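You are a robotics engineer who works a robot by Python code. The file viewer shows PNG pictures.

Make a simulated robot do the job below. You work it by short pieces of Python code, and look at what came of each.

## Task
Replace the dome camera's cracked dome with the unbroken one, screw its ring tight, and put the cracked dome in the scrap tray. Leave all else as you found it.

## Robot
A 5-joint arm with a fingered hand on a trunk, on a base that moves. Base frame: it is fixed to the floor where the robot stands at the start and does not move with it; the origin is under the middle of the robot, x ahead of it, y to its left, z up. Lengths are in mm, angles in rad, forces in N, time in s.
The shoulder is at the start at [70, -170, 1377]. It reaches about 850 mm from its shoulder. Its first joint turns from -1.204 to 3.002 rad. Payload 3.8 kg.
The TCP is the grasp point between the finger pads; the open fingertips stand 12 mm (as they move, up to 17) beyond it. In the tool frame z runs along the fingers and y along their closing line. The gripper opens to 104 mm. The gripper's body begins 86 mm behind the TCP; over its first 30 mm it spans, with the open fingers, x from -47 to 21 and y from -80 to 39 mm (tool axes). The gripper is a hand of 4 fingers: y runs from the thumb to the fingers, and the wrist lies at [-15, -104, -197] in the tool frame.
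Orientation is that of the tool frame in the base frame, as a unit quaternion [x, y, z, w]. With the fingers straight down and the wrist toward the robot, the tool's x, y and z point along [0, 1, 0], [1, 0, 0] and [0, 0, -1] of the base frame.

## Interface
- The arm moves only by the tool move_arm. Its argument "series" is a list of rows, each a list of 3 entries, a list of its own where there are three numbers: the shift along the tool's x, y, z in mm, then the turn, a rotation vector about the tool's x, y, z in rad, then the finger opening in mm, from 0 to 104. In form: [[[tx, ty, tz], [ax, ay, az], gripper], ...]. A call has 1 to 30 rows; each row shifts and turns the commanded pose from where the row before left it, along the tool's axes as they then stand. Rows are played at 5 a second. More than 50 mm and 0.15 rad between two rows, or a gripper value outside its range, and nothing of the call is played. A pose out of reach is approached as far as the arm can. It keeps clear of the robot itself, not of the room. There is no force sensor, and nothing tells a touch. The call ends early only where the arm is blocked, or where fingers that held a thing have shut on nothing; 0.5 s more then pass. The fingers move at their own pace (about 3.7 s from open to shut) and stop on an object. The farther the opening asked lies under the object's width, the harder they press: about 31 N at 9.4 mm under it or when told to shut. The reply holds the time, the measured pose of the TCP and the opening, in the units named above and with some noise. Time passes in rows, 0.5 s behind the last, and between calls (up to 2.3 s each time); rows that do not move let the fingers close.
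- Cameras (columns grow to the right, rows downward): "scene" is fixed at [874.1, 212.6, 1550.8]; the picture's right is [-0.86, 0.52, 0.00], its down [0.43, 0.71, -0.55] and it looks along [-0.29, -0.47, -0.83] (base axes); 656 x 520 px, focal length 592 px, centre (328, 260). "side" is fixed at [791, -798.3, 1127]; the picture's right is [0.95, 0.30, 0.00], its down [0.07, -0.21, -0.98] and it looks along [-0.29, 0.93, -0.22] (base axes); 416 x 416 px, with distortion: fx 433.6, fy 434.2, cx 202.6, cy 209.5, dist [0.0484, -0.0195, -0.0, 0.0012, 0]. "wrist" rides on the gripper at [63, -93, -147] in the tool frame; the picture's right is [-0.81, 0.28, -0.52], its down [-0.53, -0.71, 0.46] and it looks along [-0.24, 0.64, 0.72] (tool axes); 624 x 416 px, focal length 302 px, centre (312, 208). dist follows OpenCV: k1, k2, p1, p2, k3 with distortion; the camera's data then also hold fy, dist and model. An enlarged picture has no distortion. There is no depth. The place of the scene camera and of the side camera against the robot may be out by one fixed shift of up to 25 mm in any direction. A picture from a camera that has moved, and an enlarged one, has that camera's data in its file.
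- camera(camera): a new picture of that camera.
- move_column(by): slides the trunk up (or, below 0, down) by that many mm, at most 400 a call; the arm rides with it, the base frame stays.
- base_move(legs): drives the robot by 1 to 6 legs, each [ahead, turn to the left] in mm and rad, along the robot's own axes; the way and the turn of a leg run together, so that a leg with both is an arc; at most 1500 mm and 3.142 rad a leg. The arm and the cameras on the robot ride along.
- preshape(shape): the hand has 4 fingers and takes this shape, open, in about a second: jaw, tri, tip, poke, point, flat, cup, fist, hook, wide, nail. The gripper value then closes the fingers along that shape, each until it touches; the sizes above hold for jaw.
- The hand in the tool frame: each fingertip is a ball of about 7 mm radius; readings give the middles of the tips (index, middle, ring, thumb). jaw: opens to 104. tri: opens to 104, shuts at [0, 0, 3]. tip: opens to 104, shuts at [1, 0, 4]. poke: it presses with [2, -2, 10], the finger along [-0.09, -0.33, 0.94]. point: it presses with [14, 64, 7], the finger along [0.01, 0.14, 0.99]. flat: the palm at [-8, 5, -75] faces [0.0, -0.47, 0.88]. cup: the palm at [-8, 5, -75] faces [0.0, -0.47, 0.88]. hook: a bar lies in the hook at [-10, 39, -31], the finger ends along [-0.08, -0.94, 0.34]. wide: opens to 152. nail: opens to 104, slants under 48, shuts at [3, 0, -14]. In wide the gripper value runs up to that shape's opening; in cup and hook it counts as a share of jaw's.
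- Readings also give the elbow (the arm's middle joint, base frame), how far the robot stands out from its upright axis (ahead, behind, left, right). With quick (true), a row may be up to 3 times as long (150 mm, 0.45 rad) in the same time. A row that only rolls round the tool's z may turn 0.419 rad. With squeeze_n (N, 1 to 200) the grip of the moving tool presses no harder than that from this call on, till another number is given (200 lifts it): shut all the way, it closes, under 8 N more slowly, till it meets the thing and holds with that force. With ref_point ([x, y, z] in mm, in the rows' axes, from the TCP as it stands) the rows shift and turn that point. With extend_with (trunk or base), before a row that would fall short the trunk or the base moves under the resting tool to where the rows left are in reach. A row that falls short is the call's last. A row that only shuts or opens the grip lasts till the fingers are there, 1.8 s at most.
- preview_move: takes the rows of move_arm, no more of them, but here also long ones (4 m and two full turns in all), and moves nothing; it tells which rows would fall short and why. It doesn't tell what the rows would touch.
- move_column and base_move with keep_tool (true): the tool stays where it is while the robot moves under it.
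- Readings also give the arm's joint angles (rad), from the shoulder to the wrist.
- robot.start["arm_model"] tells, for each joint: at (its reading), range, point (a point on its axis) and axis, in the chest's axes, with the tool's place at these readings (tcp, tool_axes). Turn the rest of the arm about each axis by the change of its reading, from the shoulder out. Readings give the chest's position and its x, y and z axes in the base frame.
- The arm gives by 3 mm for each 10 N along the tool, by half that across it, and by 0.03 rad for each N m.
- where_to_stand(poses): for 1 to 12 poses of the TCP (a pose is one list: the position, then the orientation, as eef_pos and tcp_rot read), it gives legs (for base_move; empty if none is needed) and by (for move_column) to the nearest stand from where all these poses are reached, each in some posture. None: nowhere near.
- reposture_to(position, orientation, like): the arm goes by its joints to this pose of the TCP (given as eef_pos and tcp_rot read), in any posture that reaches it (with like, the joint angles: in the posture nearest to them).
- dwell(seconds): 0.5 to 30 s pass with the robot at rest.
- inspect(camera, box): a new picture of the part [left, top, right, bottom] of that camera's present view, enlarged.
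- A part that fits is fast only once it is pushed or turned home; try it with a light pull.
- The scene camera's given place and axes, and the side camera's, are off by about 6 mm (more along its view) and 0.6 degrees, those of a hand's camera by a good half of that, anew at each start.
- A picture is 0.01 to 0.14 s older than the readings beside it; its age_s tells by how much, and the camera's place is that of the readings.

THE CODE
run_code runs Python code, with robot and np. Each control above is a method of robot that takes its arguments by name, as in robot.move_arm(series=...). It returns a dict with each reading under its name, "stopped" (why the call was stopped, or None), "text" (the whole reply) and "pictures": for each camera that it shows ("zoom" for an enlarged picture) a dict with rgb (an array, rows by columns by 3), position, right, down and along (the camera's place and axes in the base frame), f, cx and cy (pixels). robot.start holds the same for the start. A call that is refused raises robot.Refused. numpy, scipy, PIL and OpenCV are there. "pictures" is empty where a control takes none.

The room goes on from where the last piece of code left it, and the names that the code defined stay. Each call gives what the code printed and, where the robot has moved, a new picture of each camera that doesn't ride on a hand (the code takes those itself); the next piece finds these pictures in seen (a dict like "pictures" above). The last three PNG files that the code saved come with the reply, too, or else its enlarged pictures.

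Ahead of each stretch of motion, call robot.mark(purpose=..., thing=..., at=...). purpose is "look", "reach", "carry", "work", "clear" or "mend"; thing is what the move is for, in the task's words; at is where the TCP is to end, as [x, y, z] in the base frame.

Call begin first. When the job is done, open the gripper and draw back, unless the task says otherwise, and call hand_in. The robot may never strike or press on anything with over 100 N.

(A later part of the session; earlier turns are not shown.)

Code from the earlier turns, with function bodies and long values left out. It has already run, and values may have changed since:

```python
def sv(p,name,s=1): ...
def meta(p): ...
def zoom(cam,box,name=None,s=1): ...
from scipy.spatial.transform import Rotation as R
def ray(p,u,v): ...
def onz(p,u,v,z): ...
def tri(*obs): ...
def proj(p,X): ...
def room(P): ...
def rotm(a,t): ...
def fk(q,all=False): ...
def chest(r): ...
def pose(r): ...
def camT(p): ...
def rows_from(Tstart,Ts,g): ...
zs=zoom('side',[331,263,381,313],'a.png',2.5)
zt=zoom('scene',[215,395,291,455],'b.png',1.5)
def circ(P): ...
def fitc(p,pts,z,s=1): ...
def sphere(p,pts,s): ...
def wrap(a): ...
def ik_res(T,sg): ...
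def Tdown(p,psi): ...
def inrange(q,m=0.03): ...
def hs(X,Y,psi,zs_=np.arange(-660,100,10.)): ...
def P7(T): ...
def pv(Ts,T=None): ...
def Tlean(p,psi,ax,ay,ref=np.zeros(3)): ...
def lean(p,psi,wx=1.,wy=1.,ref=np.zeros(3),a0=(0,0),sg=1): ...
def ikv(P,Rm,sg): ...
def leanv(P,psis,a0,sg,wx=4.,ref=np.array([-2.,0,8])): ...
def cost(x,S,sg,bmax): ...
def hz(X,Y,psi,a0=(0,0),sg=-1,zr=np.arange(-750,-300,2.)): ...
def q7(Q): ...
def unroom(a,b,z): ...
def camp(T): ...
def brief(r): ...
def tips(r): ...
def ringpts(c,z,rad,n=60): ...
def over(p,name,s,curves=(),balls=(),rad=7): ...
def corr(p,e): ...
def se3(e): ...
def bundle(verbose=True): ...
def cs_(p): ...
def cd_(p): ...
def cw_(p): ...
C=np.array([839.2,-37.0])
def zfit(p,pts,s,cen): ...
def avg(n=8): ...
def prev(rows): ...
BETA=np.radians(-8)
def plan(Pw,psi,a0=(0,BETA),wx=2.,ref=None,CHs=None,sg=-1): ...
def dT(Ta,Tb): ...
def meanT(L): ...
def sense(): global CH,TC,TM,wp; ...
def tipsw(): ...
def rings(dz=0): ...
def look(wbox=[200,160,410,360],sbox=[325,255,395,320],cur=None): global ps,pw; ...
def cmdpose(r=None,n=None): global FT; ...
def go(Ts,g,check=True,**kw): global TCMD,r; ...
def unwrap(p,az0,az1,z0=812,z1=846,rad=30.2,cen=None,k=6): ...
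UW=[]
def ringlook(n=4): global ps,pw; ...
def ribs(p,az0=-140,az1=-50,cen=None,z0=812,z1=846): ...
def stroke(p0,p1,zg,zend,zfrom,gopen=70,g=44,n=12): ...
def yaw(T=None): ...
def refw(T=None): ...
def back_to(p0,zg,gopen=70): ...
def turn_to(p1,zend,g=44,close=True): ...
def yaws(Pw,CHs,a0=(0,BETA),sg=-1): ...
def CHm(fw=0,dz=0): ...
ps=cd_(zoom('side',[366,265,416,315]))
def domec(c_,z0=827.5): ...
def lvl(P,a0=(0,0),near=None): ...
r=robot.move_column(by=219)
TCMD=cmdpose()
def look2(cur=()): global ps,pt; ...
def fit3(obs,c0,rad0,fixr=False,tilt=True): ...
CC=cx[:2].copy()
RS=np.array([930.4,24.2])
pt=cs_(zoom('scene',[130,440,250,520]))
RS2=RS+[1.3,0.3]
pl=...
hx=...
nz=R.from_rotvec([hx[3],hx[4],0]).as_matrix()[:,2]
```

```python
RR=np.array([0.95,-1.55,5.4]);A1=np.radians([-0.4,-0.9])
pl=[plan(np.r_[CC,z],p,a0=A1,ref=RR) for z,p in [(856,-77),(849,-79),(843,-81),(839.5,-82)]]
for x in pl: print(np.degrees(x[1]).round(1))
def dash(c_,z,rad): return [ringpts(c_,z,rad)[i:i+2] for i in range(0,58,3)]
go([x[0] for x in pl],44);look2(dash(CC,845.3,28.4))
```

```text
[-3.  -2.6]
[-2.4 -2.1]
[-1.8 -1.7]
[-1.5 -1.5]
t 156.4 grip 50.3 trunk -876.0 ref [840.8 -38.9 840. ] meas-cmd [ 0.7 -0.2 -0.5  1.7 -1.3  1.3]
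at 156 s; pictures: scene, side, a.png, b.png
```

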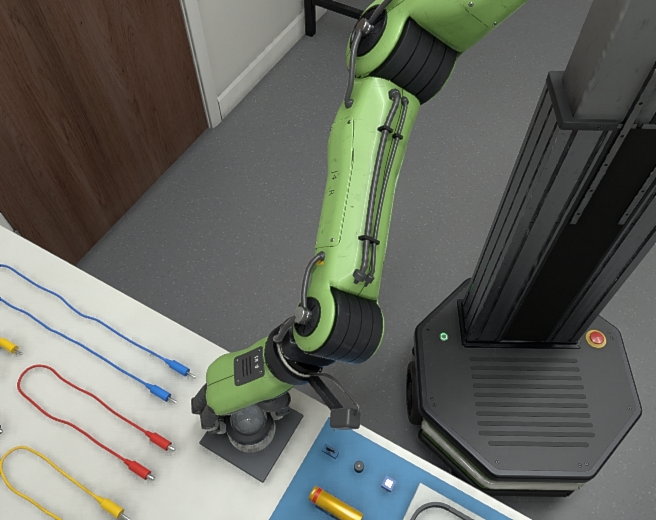

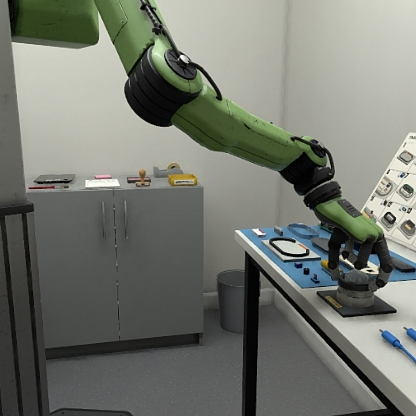

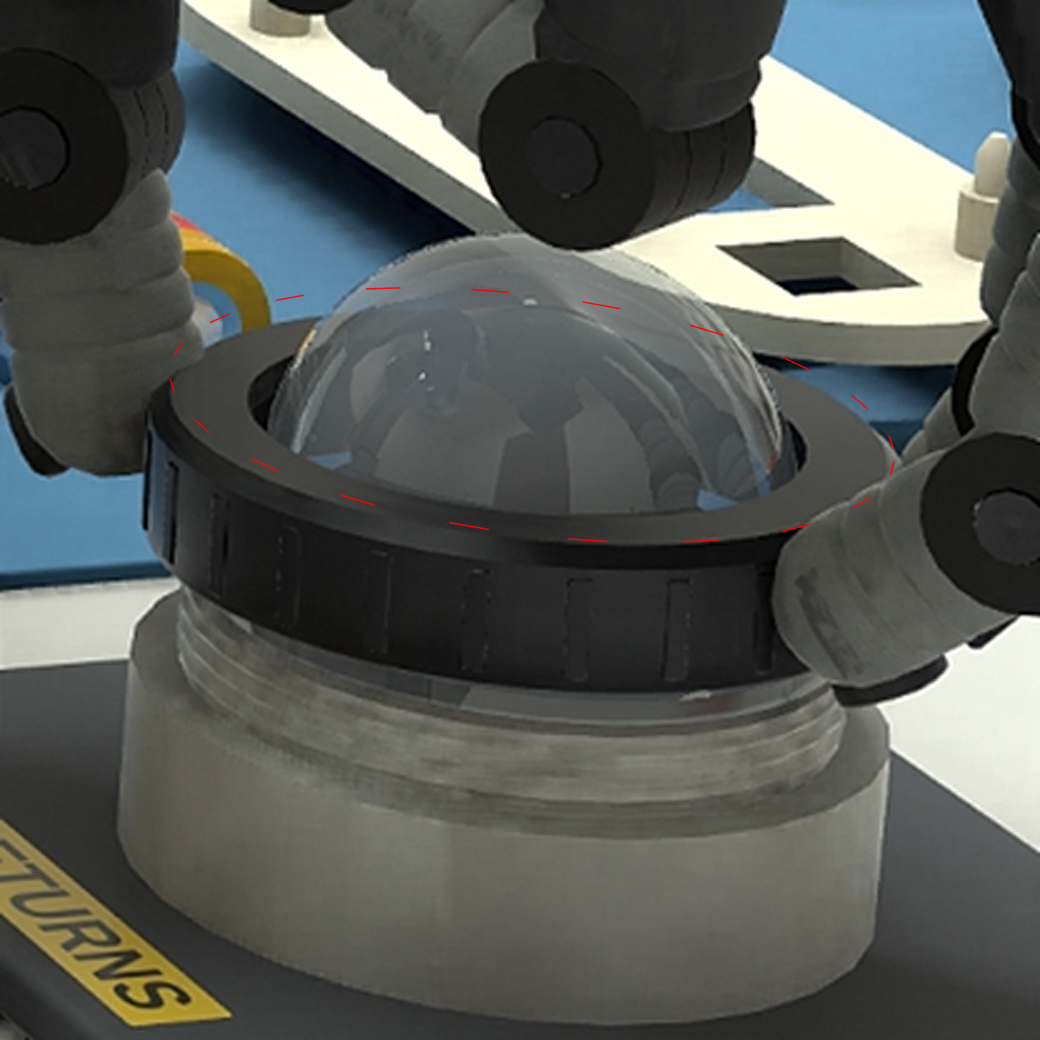

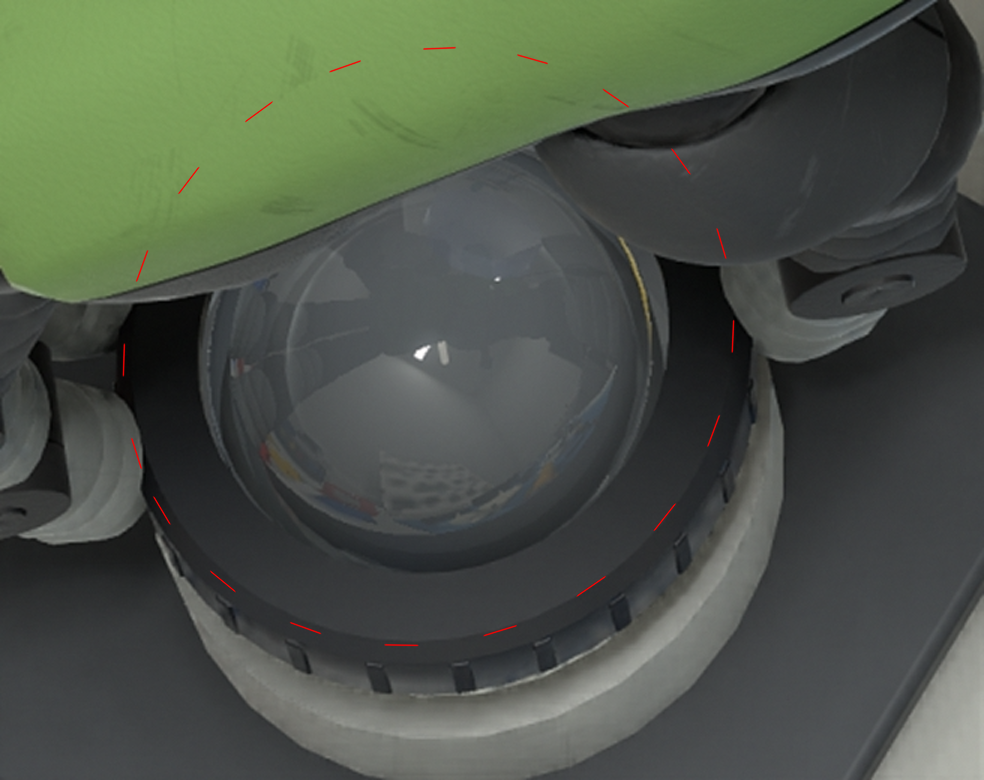

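```python
CR=CC+[0.4,-0.1]
pl=[plan(np.r_[CR,z],p,a0=A1,ref=RR) for z,p in [(836.5,-82.5),(833.5,-83),(831.2,-83)]]
go([x[0] for x in pl],44);print(r['fingertips']);ringlook();print(ribs(ps,az1=-65));look2(dash(CC,838.1,28.4))
```

```text
t 157.3 grip 50.3 trunk -876.0 ref [839.6 -38.7 834.3] meas-cmd [-0.9  0.   2.2  0.4 -1.4 -2.6]   
[[8.8, 31.7, 4.1], [-8.6, 31.8, 3.8], [-25.8, -3.4, -65.5], [-1.3, -35.4, 3.1]]
(831.83, 5.3)
at 157 s; pictures: scene, side, c.png, a.png, b.png
```

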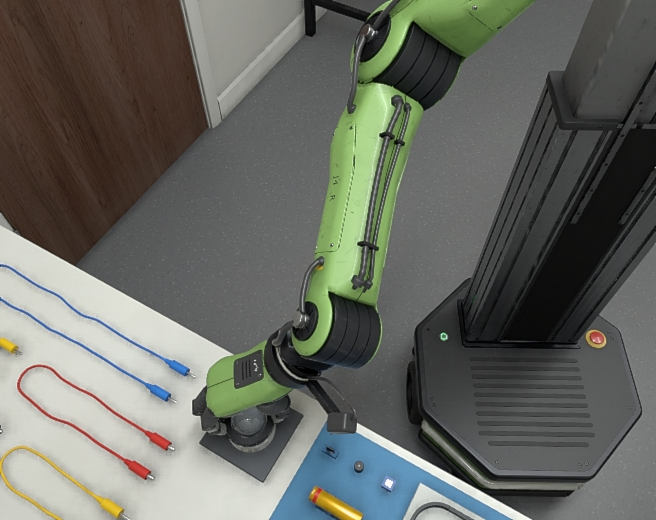

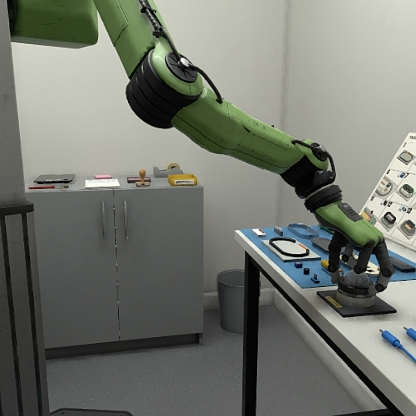

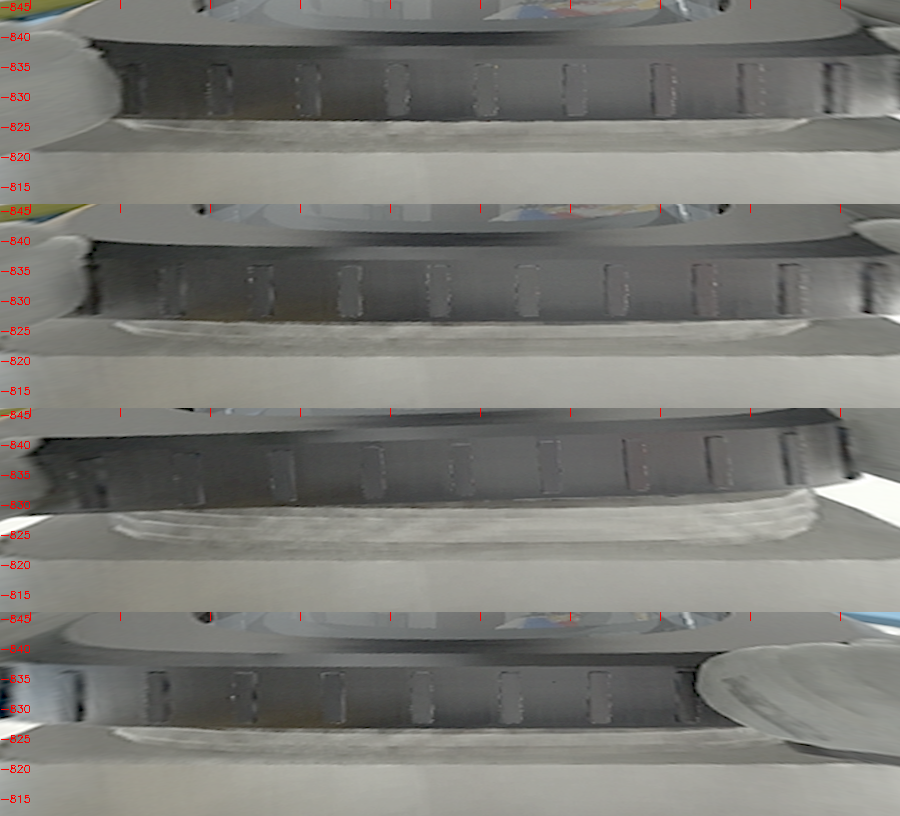

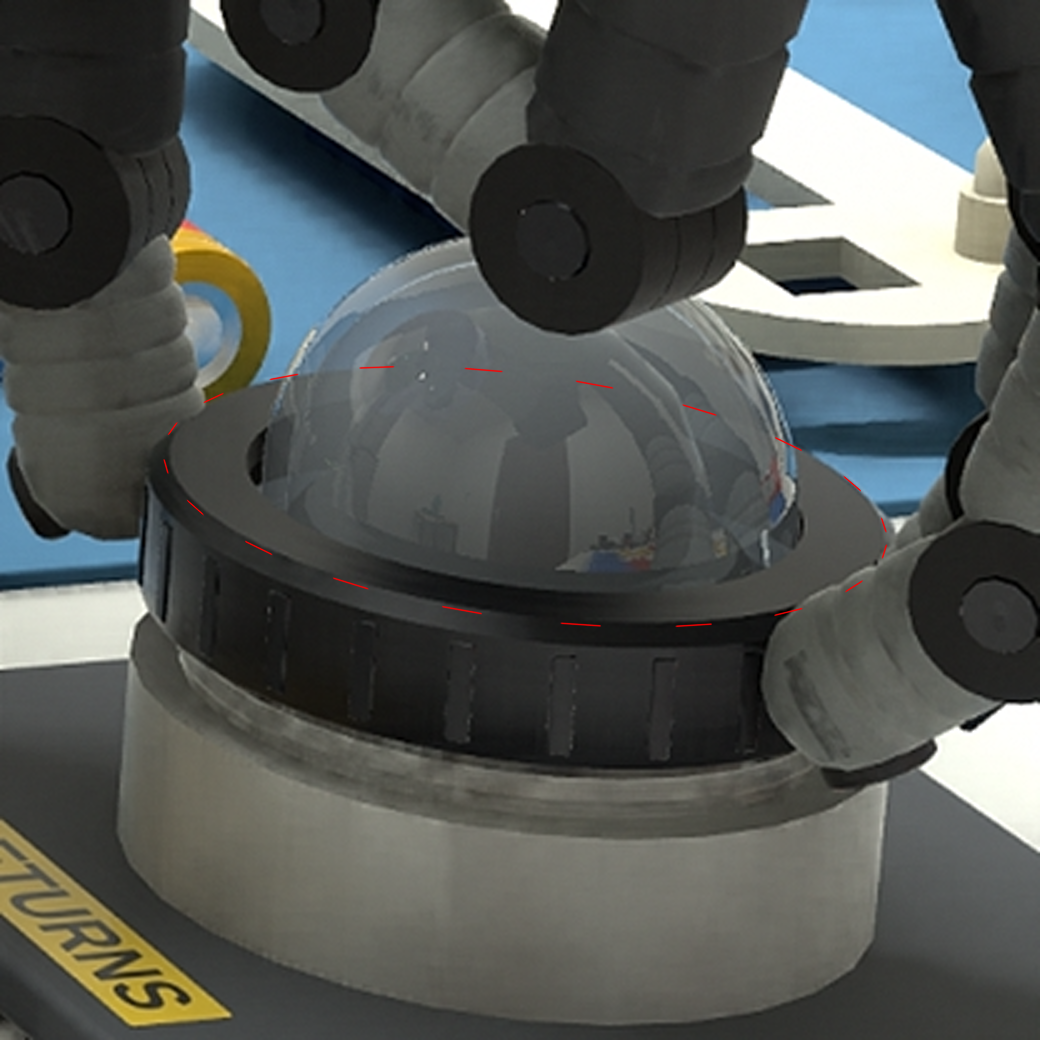

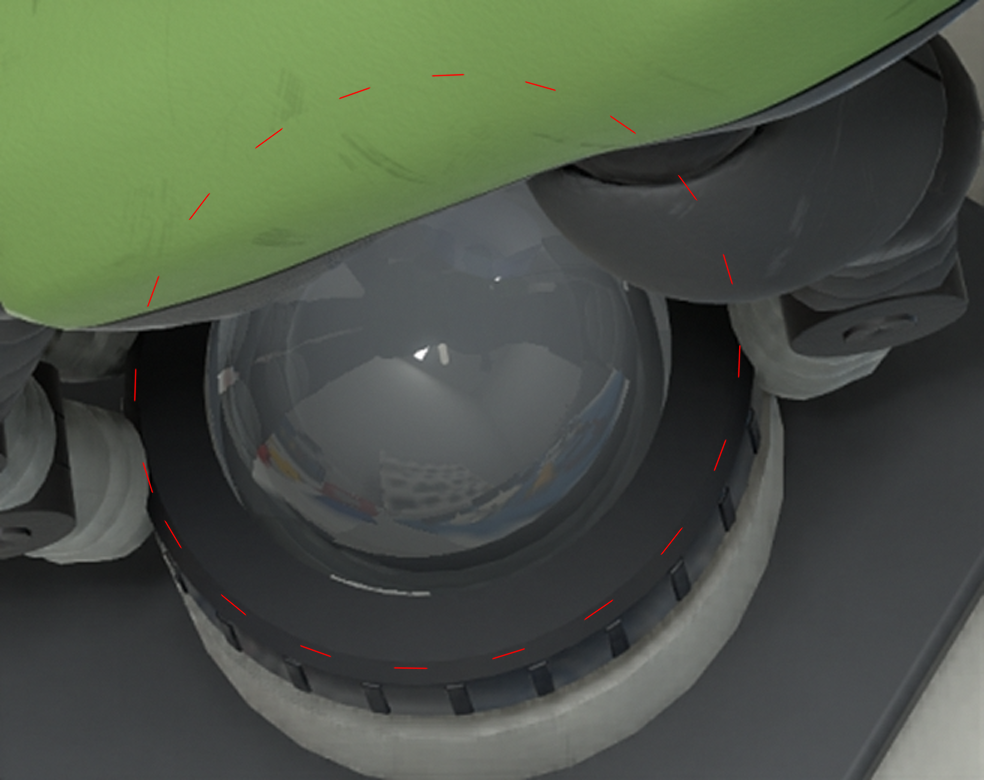

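```python
robot.mark(purpose='work',thing="dome camera's ring",at=[839,-37,832])
pp=np.linspace(-83,-139,8)[1:]
go([plan(np.r_[CR,831.2+(p+83)*2/360],p,a0=A1,ref=RR)[0] for p in pp],44);print(r['fingertips']);ringlook();print(ribs(ps,-165,-110))
for p in (-145,-141,-120,-100,-80,-60,-52,-48,-45):
    try: T,a,Q=plan(np.r_[C,830],p);print(p,np.degrees(a).round(1),Q)
    except Exception as e: print(e)
```

```text
t 159.1 grip 50.3 trunk -876.0 ref [839.4 -38.3 833.1] meas-cmd [ 0.5  0.5  1.2  1.8 -0.5 -0.8]   
[[8.8, 31.7, 4.1], [-7.8, 30.9, 3.7], [-25.8, -3.4, -65.5], [-1.5, -35.7, 3.2]]
(831.58, -4.5)
-145 [ 0.1 -7.8] [ 0.535  0.571  0.371 -1.448  2.053]
-141 [-0.1 -8.2] [ 0.475  0.57   0.479 -1.479  2.01 ]
-120 [ 0.6 -7.6] [ 0.217  0.586  0.891 -1.475  1.812]
-100 [ 1.1 -7.1] [ 0.048  0.615  1.107 -1.346  1.613]
-80 [ 0.5 -7.4] [-0.087  0.65   1.237 -1.165  1.407]
-60 [-0.8 -9.3] [-0.196  0.686  1.307 -0.956  1.185]
-52 [ -1.4 -10.6] [-0.233  0.699  1.322 -0.868  1.091]
-48 [ -1.7 -11.3] [-0.25   0.706  1.328 -0.823  1.043]
-45 [ -1.9 -11.9] [-0.263  0.711  1.331 -0.789  1.006]
at 159 s; pictures: scene, side, c.png, a.png, b.png
```

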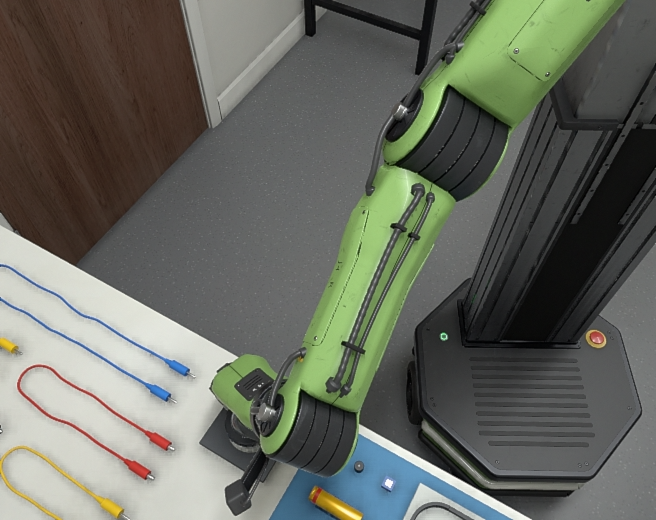

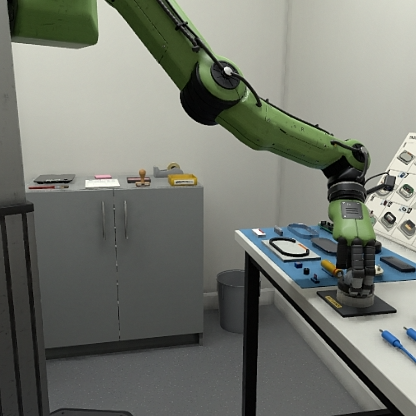

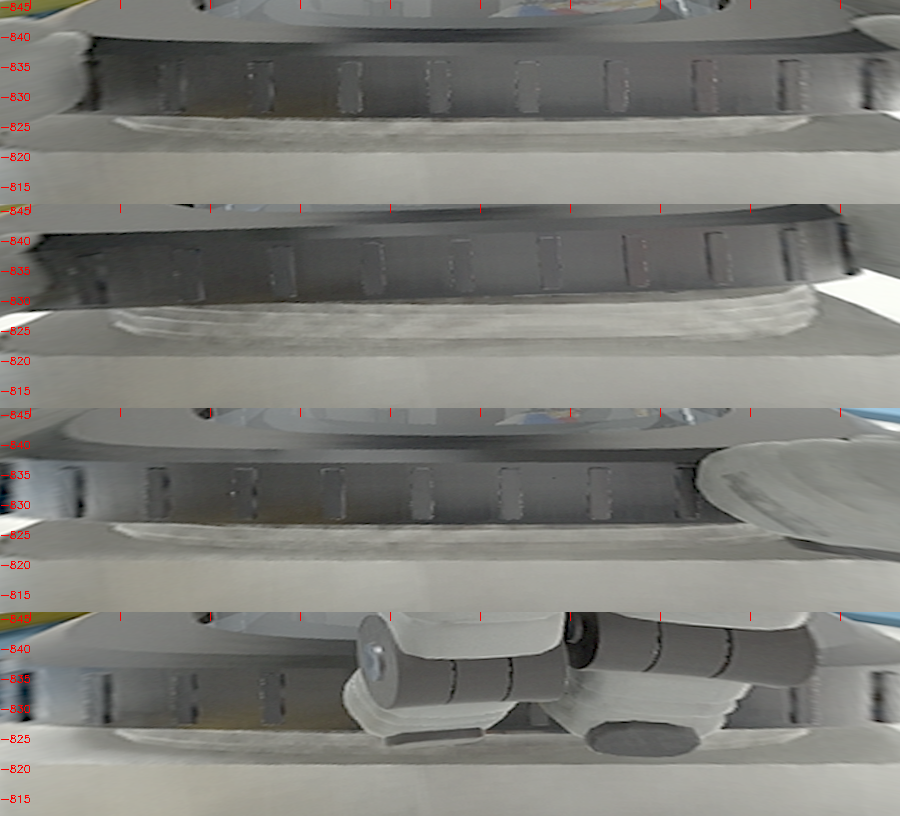

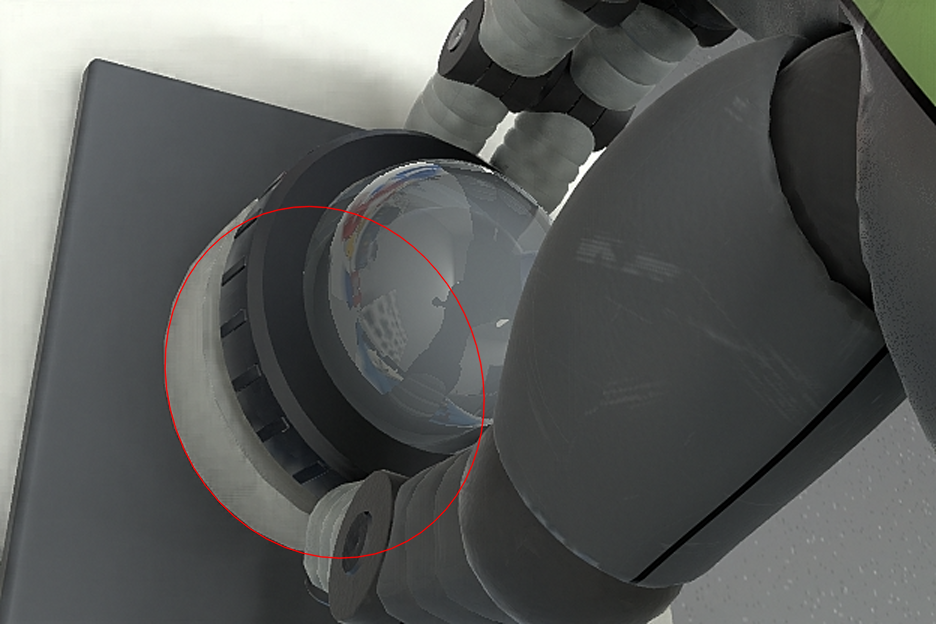

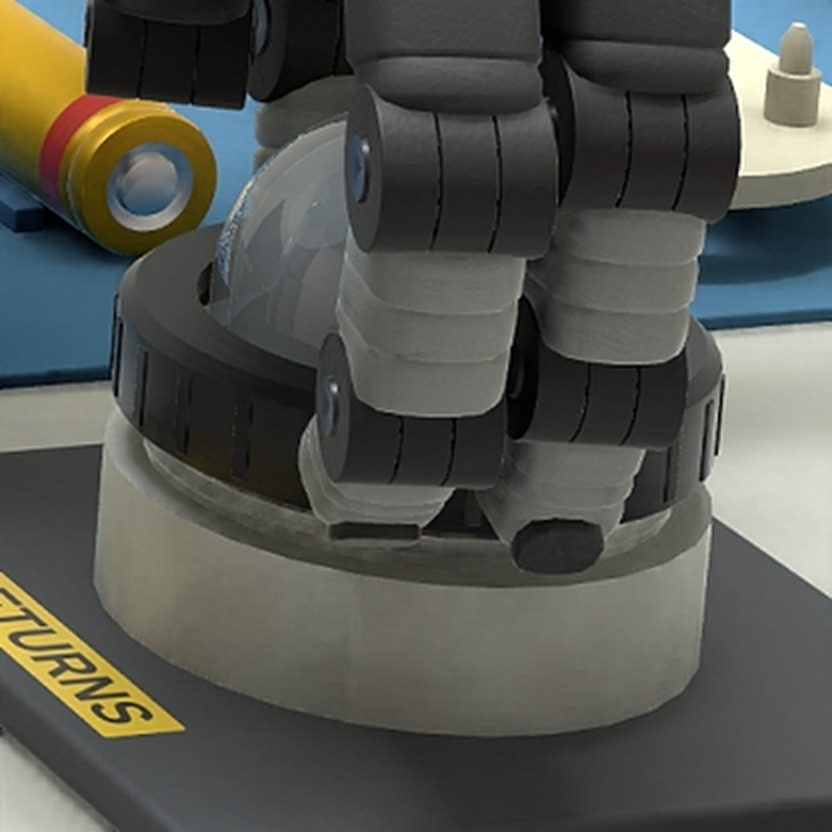

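```python
P0=refw();pc=yaw();hz_=831.55
S=np.linspace(0,1,13)[1:]
pl=[plan(P0+(np.r_[C,hz_+.6]-P0)*s,pc+(-49-pc)*s,a0=A1*(1-s)+np.array([0,BETA])*s)[0] for s in S]
assert go([TCMD]+pl,70,squeeze_n=200)
done=55
def height():
    global ps
    ps=cd_(zoom('side',[331,263,381,313]));return ribs(ps)
print(height())
for k in range(3):
    zg=refw()[2]
    if not turn_to(-143,zg-1.0): break
    done+=94;exp=831.85-2*done/360
    if not back_to(-49,exp+.7): break
    h=height();print('done',done,'height',h,'expected',round(exp,2))
    if abs(h[0]-exp)>.35: break
ringlook()
```

```text
t 162.9 grip 70.6 trunk -876.0 ref [838.  -38.2 831.6] meas-cmd [-1.2 -1.1 -0.5 -4.2  0.5  0.5]   
(831.5, -5.7)
t 166.6 grip 48.9 trunk -876.0 ref [839.1 -36.8 831.3] meas-cmd [-0.5  0.7 -0.2  1.2  1.1 -0.8] CMD CHECK [ 0.4 -0.5  0.3 -0.5  0.1 -0.2]  
[[9.2, 32.5, 3.8], [-8.7, 31.6, 3.9], [-25.1, -4.8, -65.9], [-1.5, -36.1, 2.9]]
ribs (841.75, -0.7)
t 170.6 grip 70.1 trunk -876.0 ref [839.4 -37.9 830.9] meas-cmd [ 0.2 -0.9 -0.8  2.  -0.1  2.1]   
done 149 height (831.0, 5.6) expected 831.02
t 174.4 grip 49.1 trunk -876.0 ref [838.6 -37.6 830.5] meas-cmd [-0.6 -0.6 -0.2 -2.4 -0.5  1.2]   
[[9.8, 31.4, 3.9], [-8.9, 32.0, 4.7], [-25.1, -4.0, -64.7], [0.6, -34.6, 2.9]]
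ribs (830.17, 2.8)
t 178.3 grip 72.4 trunk -876.0 ref [839.7 -36.4 831.7] meas-cmd [ 0.4  0.5 -0.   1.  -1.7  5.5] CMD CHECK [ 0.1  0.   0.6 -0.1  0.  -0.4]  
done 243 height (830.42, 1.7) expected 830.5
t 182.0 grip 48.9 trunk -876.0 ref [840.4 -38.2 830.3] meas-cmd [ 1.2 -1.2 -0.4 -5.  -1.8 -0.8]   
[[10.0, 31.3, 3.3], [-8.1, 30.7, 4.3], [-25.2, -4.5, -66.3], [-1.0, -34.7, 2.5]]
ribs (841.75, 1.1)
t 185.9 grip 69.7 trunk -876.0 ref [839.6 -36.2 830. ] meas-cmd [ 0.4  0.8 -0.6  0.  -0.1  2. ]   
done 337 height (829.92, -1.3) expected 829.98
at 186 s; pictures: scene, side, c.png, a.png, b.png
```

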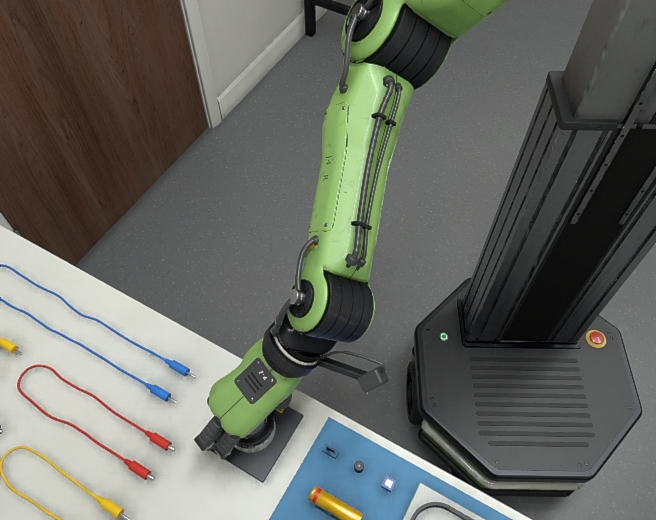

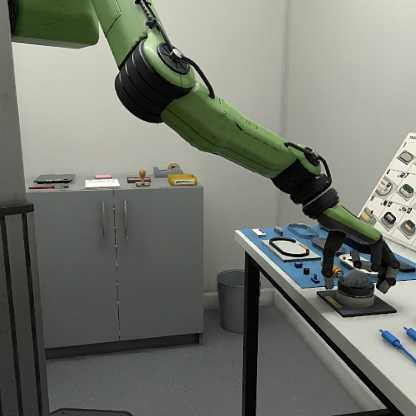

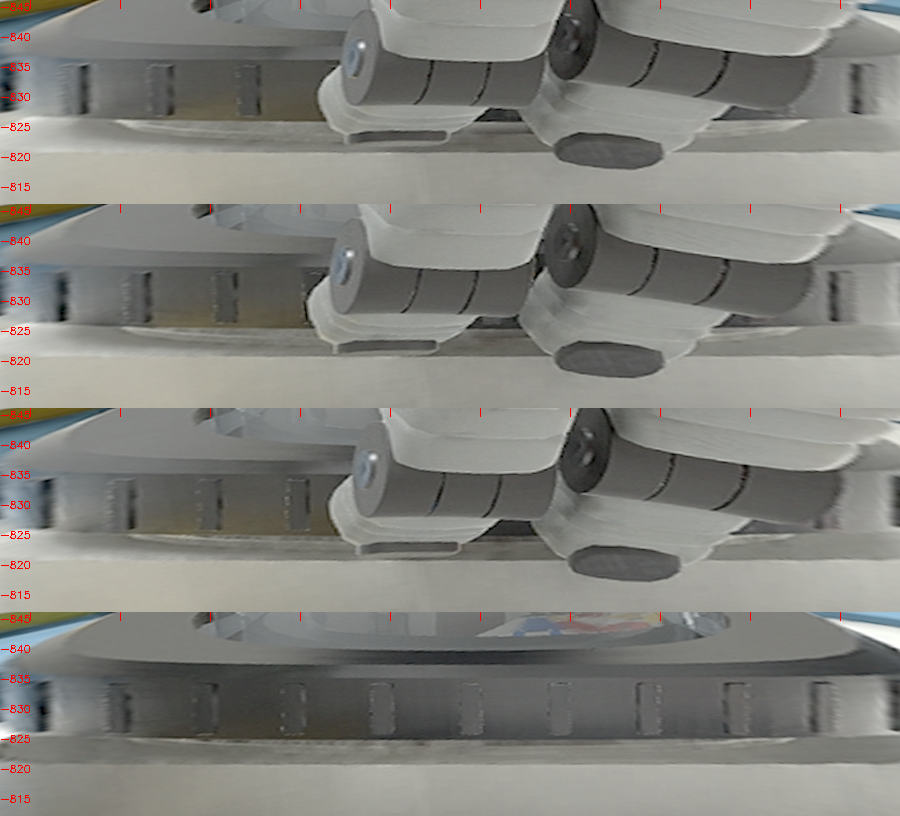

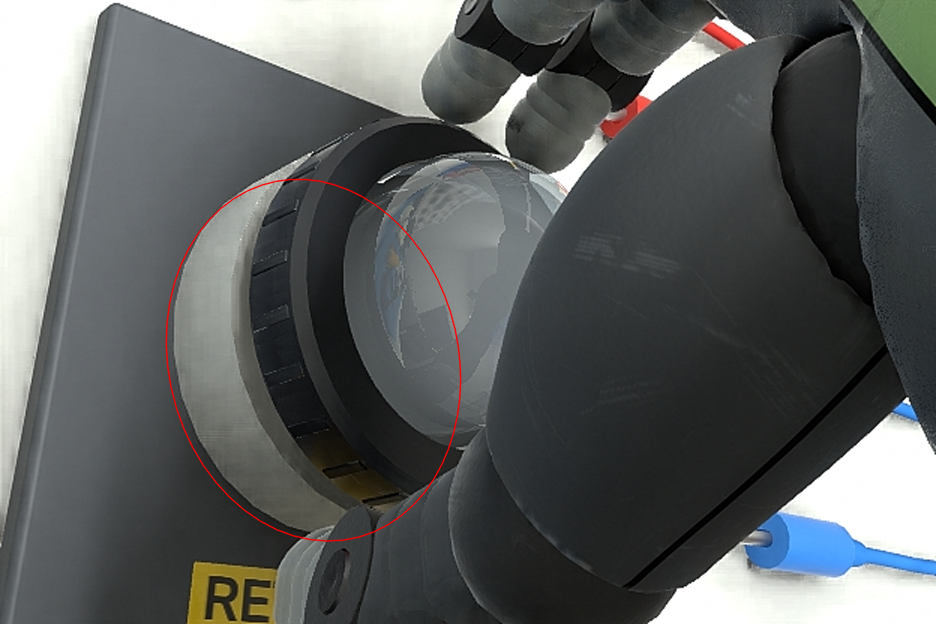

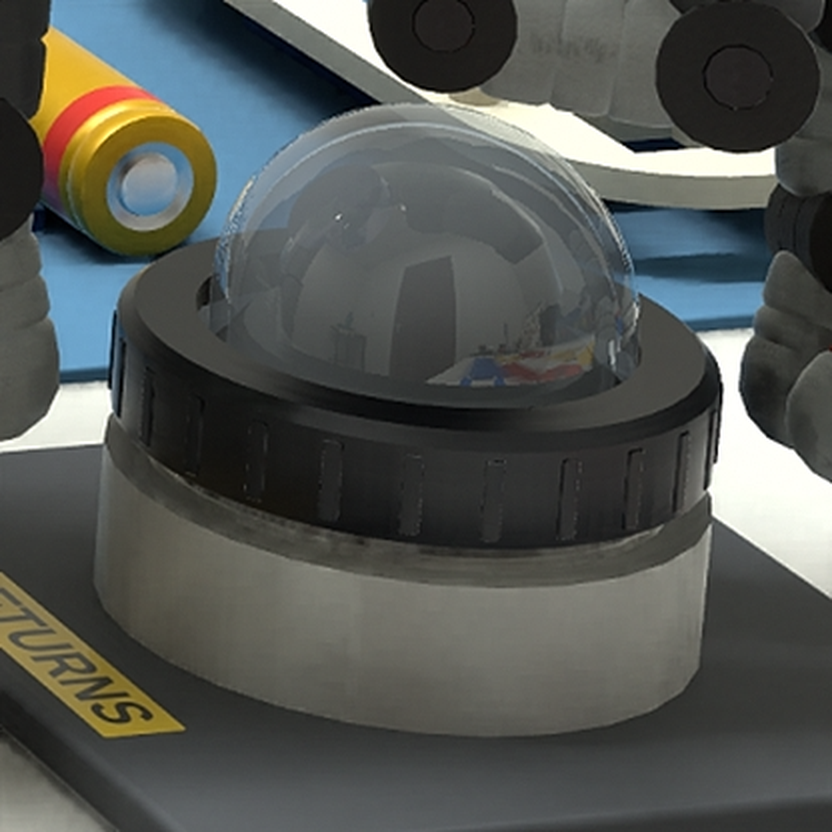

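```python
for k in range(5):
    zg=refw()[2]
    if not turn_to(-143,zg-1.0): break
    done+=94;exp=831.8-2*done/360
    if not back_to(-49,exp+.7): break
    h=height();print('done',done,'height',h,'expected',round(exp,2))
    if abs(h[0]-exp)>.3: break
UW.append(UW[0]);ringlook()
```

```text
t 189.4 grip 48.9 trunk -876.0 ref [839.9 -37.6 829. ] meas-cmd [ 0.7 -0.5 -0.7 -2.6 -3.7 -1.7]   
[[9.2, 32.1, 3.5], [-8.8, 31.8, 4.1], [-25.7, -4.1, -65.8], [-0.1, -34.5, 2.9]]
ribs (841.75, -0.1)
t 193.3 grip 70.9 trunk -876.0 ref [839.3 -38.  829.5] meas-cmd [ 0.1 -1.  -0.6 -1.5  0.7  2.3]   
done 431 height (829.42, -5.7) expected 829.41
t 197.1 grip 49.1 trunk -876.0 ref [839.5 -38.7 829.9] meas-cmd [ 0.4 -1.5 -0.4 -3.3  2.9  3.1] CMD CHECK [-0.1 -0.1  1.2 -0.1  0.  -0.4]  
[[8.8, 32.3, 3.5], [-8.4, 32.1, 3.6], [-25.0, -4.1, -65.9], [-0.9, -35.0, 3.6]]
ribs (841.75, -0.2)
t 200.9 grip 72.4 trunk -876.0 ref [838.8 -36.3 829.6] meas-cmd [-0.4  0.7  0.1  1.5  1.   0.5]   
done 525 height (828.92, 6.7) expected 828.88
t 204.5 grip 48.5 trunk -876.0 ref [841.2 -39.  828.8] meas-cmd [ 2.  -2.   0.2 -2.8  3.6 -1.5]   
[[9.4, 31.1, 3.7], [-7.5, 31.8, 3.7], [-25.6, -3.9, -65.8], [-0.2, -36.2, 2.5]]
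ribs (841.75, 2.2)
t 208.4 grip 72.8 trunk -876.0 ref [838.8 -36.6 829.5] meas-cmd [-0.4  0.4  0.4  0.3  0.4 -0.3]   
done 619 height (828.33, 3.5) expected 828.36
t 212.2 grip 48.7 trunk -876.0 ref [840.1 -38.3 829. ] meas-cmd [ 0.9 -1.3  1.  -3.1 -1.3 -0.1]   
[[8.7, 31.6, 3.9], [-9.7, 32.7, 3.1], [-26.0, -4.3, -66.1], [0.1, -35.3, 3.0]]
ribs (841.75, 1.0)
t 216.0 grip 70.8 trunk -876.0 ref [839.2 -36.5 829.1] meas-cmd [-0.2  0.3 -0.7  2.   1.  -0.4] CMD CHECK [ 0.2  0.2  1.2 -0.2  0.3 -0.3]  
done 713 height (827.83, -0.1) expected 827.84
t 219.7 grip 49.0 trunk -876.0 ref [839.6 -37.3 829.1] meas-cmd [ 0.4 -0.3  0.4 -1.1  0.1 -0.8]   
[[7.9, 32.4, 4.2], [-7.9, 31.7, 3.5], [-26.2, -4.0, -66.5], [-1.0, -34.7, 3.8]]
ribs (841.75, 1.3)
t 223.6 grip 71.4 trunk -876.0 ref [838.  -39.6 829.5] meas-cmd [-1.2 -2.6  1.5 -0.8 -0.9  0.6]   
done 807 height (827.33, -4.1) expected 827.32
at 224 s; pictures: scene, side, c.png, a.png, b.png
```

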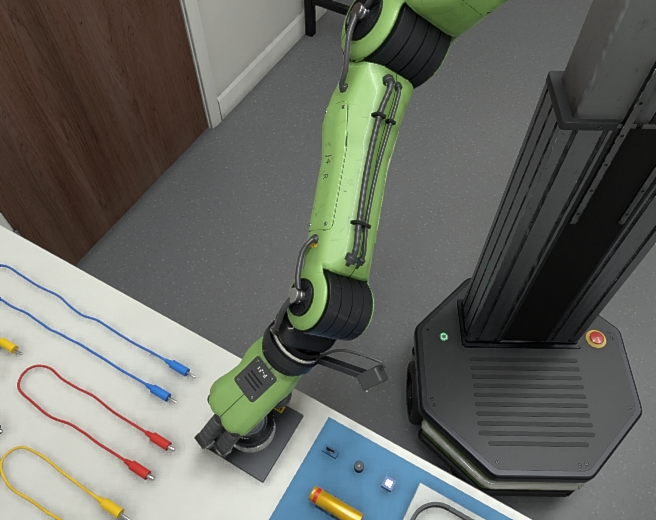

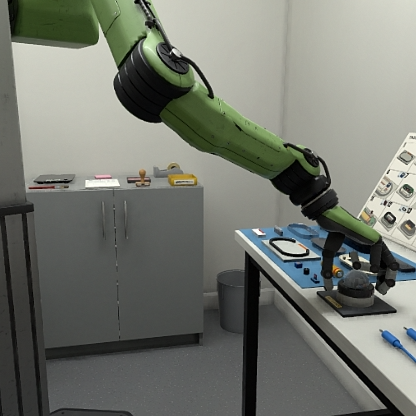

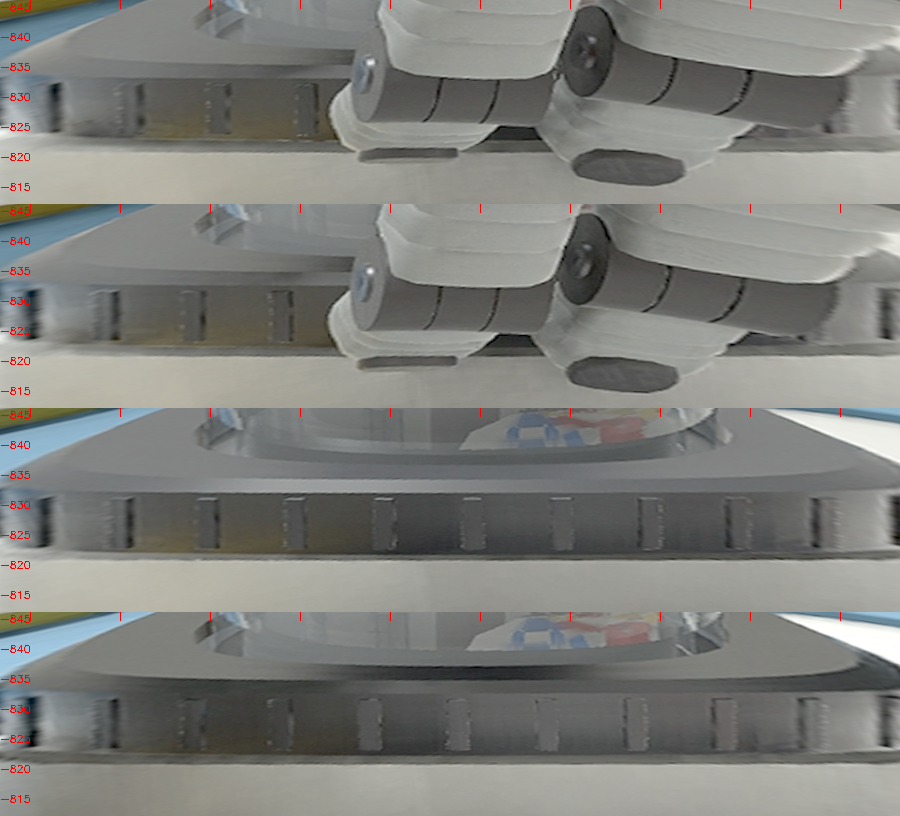

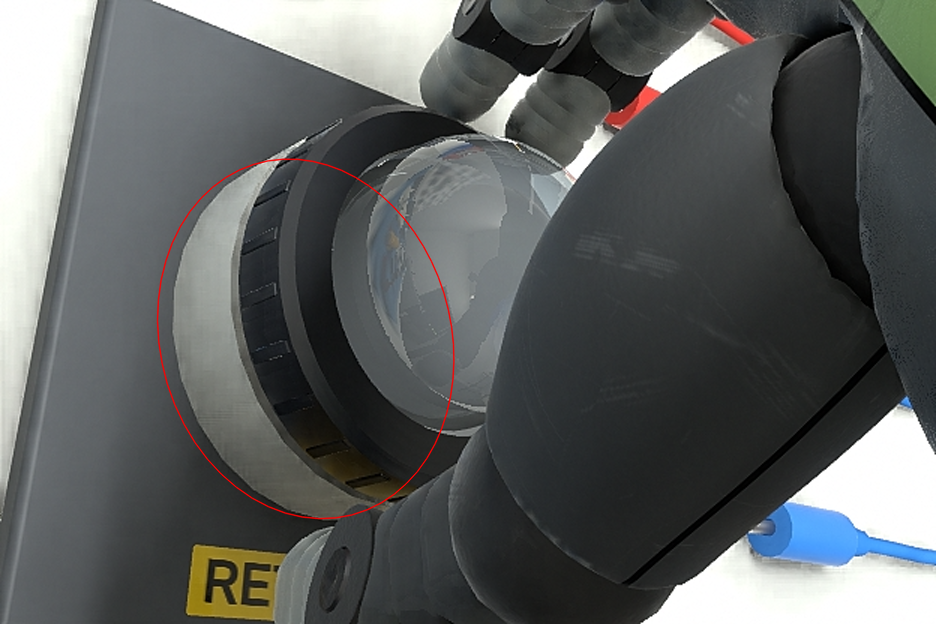

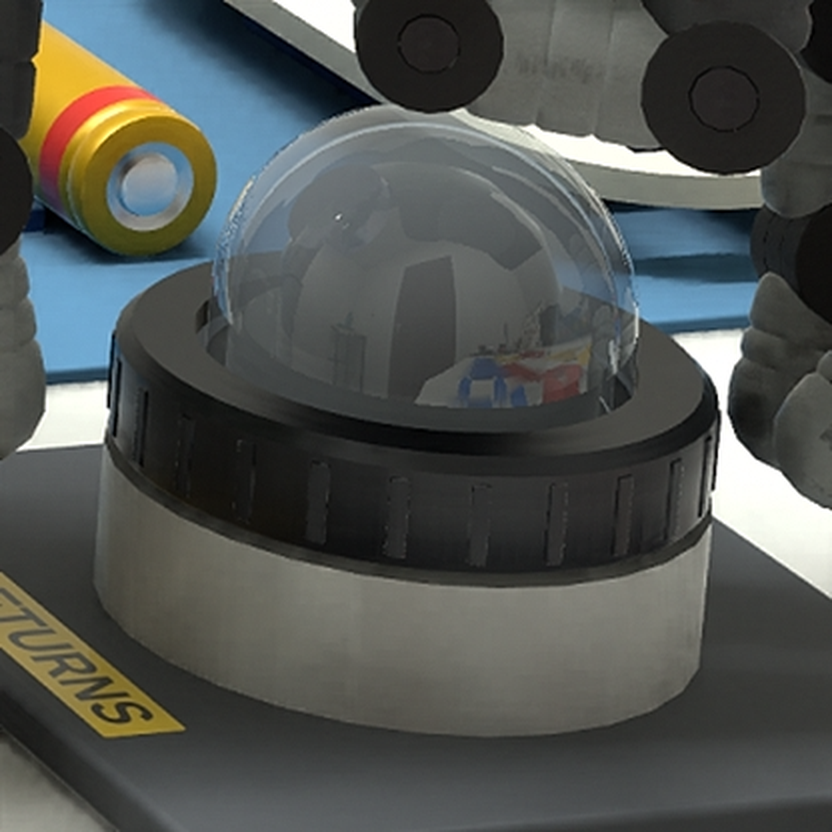

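```python
assert turn_to(-119,827.3)
assert back_to(-62,827.0)
print(height(),ribs(ps,-140,-85))
def phase():
    global ps
    ps=cd_(zoom('side',[331,263,381,313]));return ribs(ps,-146,-83,z1=836)
def step(pp,close=False):
    ok=go([TCMD]*close+[plan(np.r_[C,826.8],p)[0] for p in pp],44)
    print('  cmd',round(yaw(),1),'hand',round(yaw(TM),1),round(yaw(pose(r)),1),'ribs',phase(),r['fingertips']);return ok
print(phase())
step([-69,-76,-82],True);ringlook()
```

```text
t 226.6 grip 48.9 trunk -876.0 ref [839.2 -38.8 828.5] meas-cmd [-0.  -1.8  1.2 -4.2 -0.9 -1.1]   
[[8.7, 31.6, 4.0], [-8.5, 30.0, 2.9], [-25.9, -4.4, -66.2], [-0.1, -35.6, 2.6]]
ribs (827.08, 2.8)
t 229.7 grip 70.7 trunk -876.0 ref [839.4 -36.3 827.6] meas-cmd [ 0.2  0.7  0.6  0.5 -1.5 -3.4]   
(826.92, 1.5) (826.83, 1.8)
(826.83, 1.7)
t 232.4 grip 48.4 trunk -876.0 ref [840.  -37.2 827.5] meas-cmd [ 0.8 -0.2  0.7  1.2 -0.4  2. ]   
  cmd -82.0 hand -81.9 -81.9 ribs (826.92, -2.4) [[9.0, 31.9, 5.1], [-9.5, 32.9, 4.1], [-25.3, -5.4, -66.2], [0.1, -33.7, 2.7]]
at 232 s; pictures: scene, side, c.png, a.png, b.png
```

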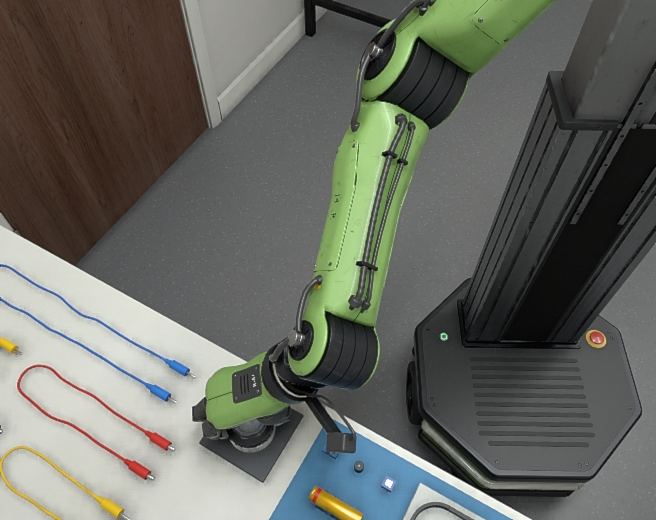

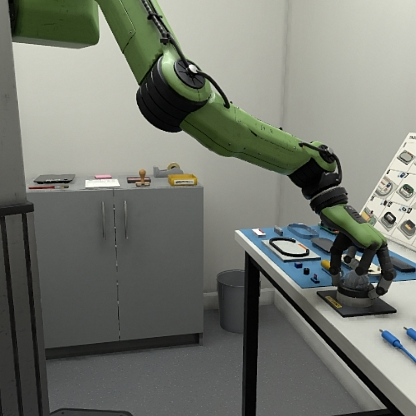

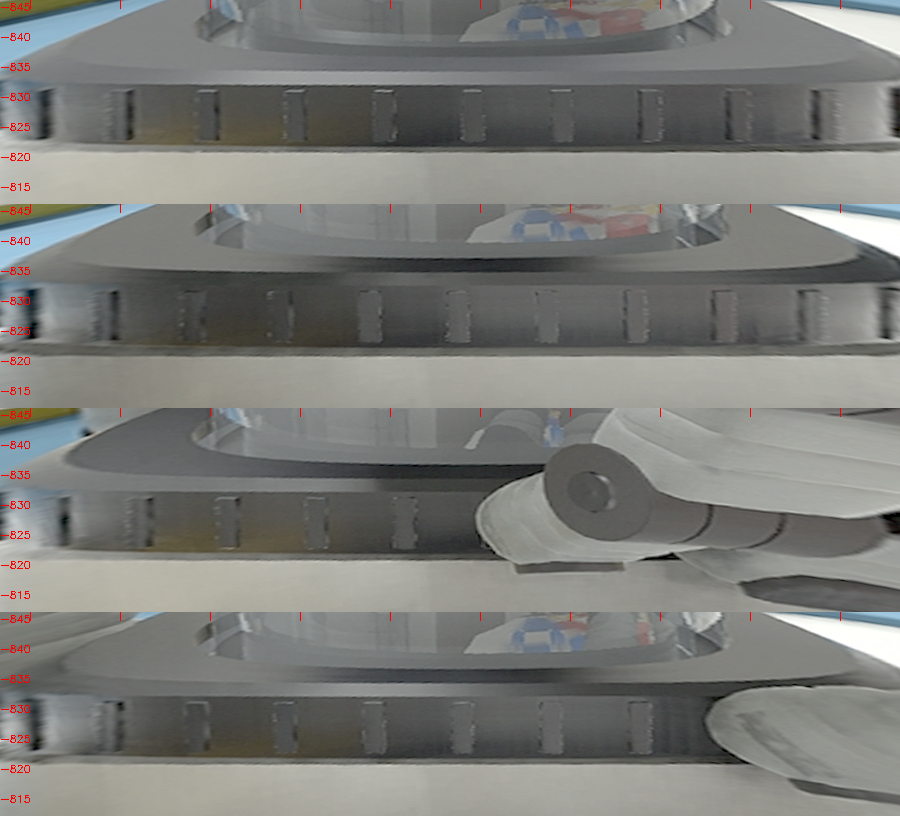

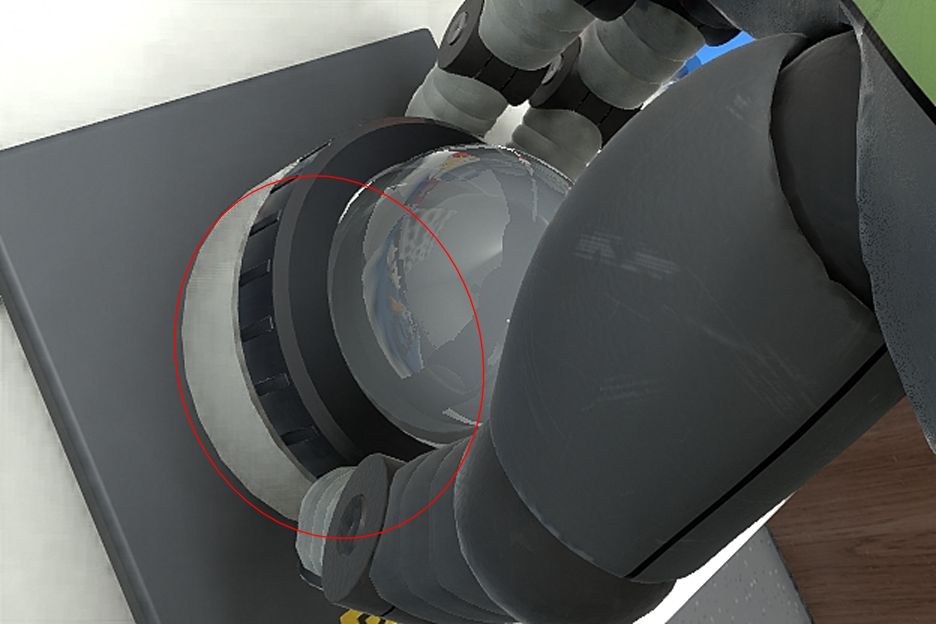

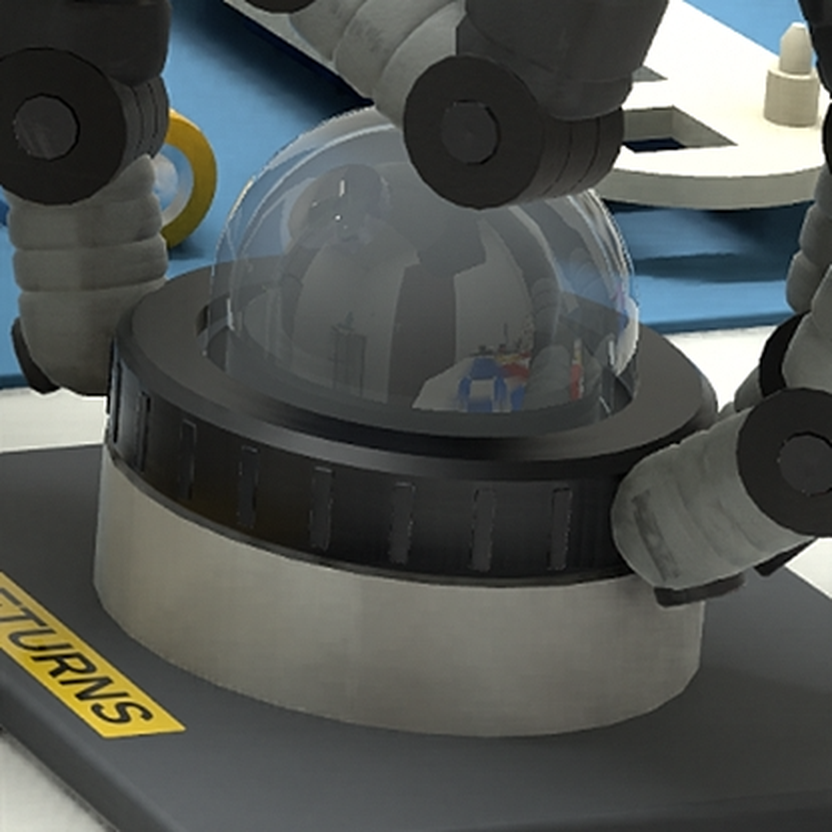

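```python
ph=phase()[1]
for k in range(4):
    if not step([yaw()-6]): break
    pn=ribs(ps,-150,-90,z1=836)[1];d=(ph-pn+4)%15-4;print('ring moved',round(d,1));ph=pn;UW.append(unwrap(ps,-170,-20))
    if d<2.5: break
UW.pop();ringlook(5)
```

```text
t 233.1 grip 49.1 trunk -876.0 ref [840.5 -36.9 828.1] meas-cmd [ 1.3  0.1  1.3  0.6 -0.1  0.2]   
  cmd -88.0 hand -88.0 -88.1 ribs (826.83, 7.4) [[9.3, 33.4, 3.8], [-9.5, 32.9, 4.1], [-25.3, -5.4, -66.2], [0.1, -33.7, 2.7]]
ring moved 5.1
t 233.7 grip 48.7 trunk -876.0 ref [840.6 -36.5 827.3] meas-cmd [ 1.4  0.5  0.5  0.9 -2.1 -2.2]   
  cmd -94.0 hand -94.1 -94.1 ribs (826.83, 1.0) [[9.7, 32.1, 4.2], [-9.5, 32.9, 4.1], [-25.3, -5.4, -66.2], [0.6, -35.1, 2.6]]
ring moved 6.4
t 234.3 grip 48.7 trunk -876.0 ref [840.4 -37.4 828.3] meas-cmd [ 1.2 -0.3  1.5 -4.9  1.6 -0.3]   
  cmd -100.0 hand -100.0 -99.8 ribs (826.75, -4.3) [[9.7, 32.1, 4.2], [-9.2, 31.5, 4.2], [-25.3, -5.4, -66.2], [0.6, -35.1, 2.6]]
ring moved 5.5
t 234.9 grip 48.7 trunk -876.0 ref [839.7 -37.7 828. ] meas-cmd [ 0.5 -0.7  1.2  0.1 -1.8  7.2]   
  cmd -106.0 hand -105.6 -105.7 ribs (826.75, 5.5) [[9.7, 32.1, 4.2], [-9.2, 31.5, 4.2], [-25.3, -5.4, -66.2], [-1.1, -35.1, 2.8]]
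ring moved 4.7
at 235 s; pictures: scene, side, c.png, a.png, b.png
```

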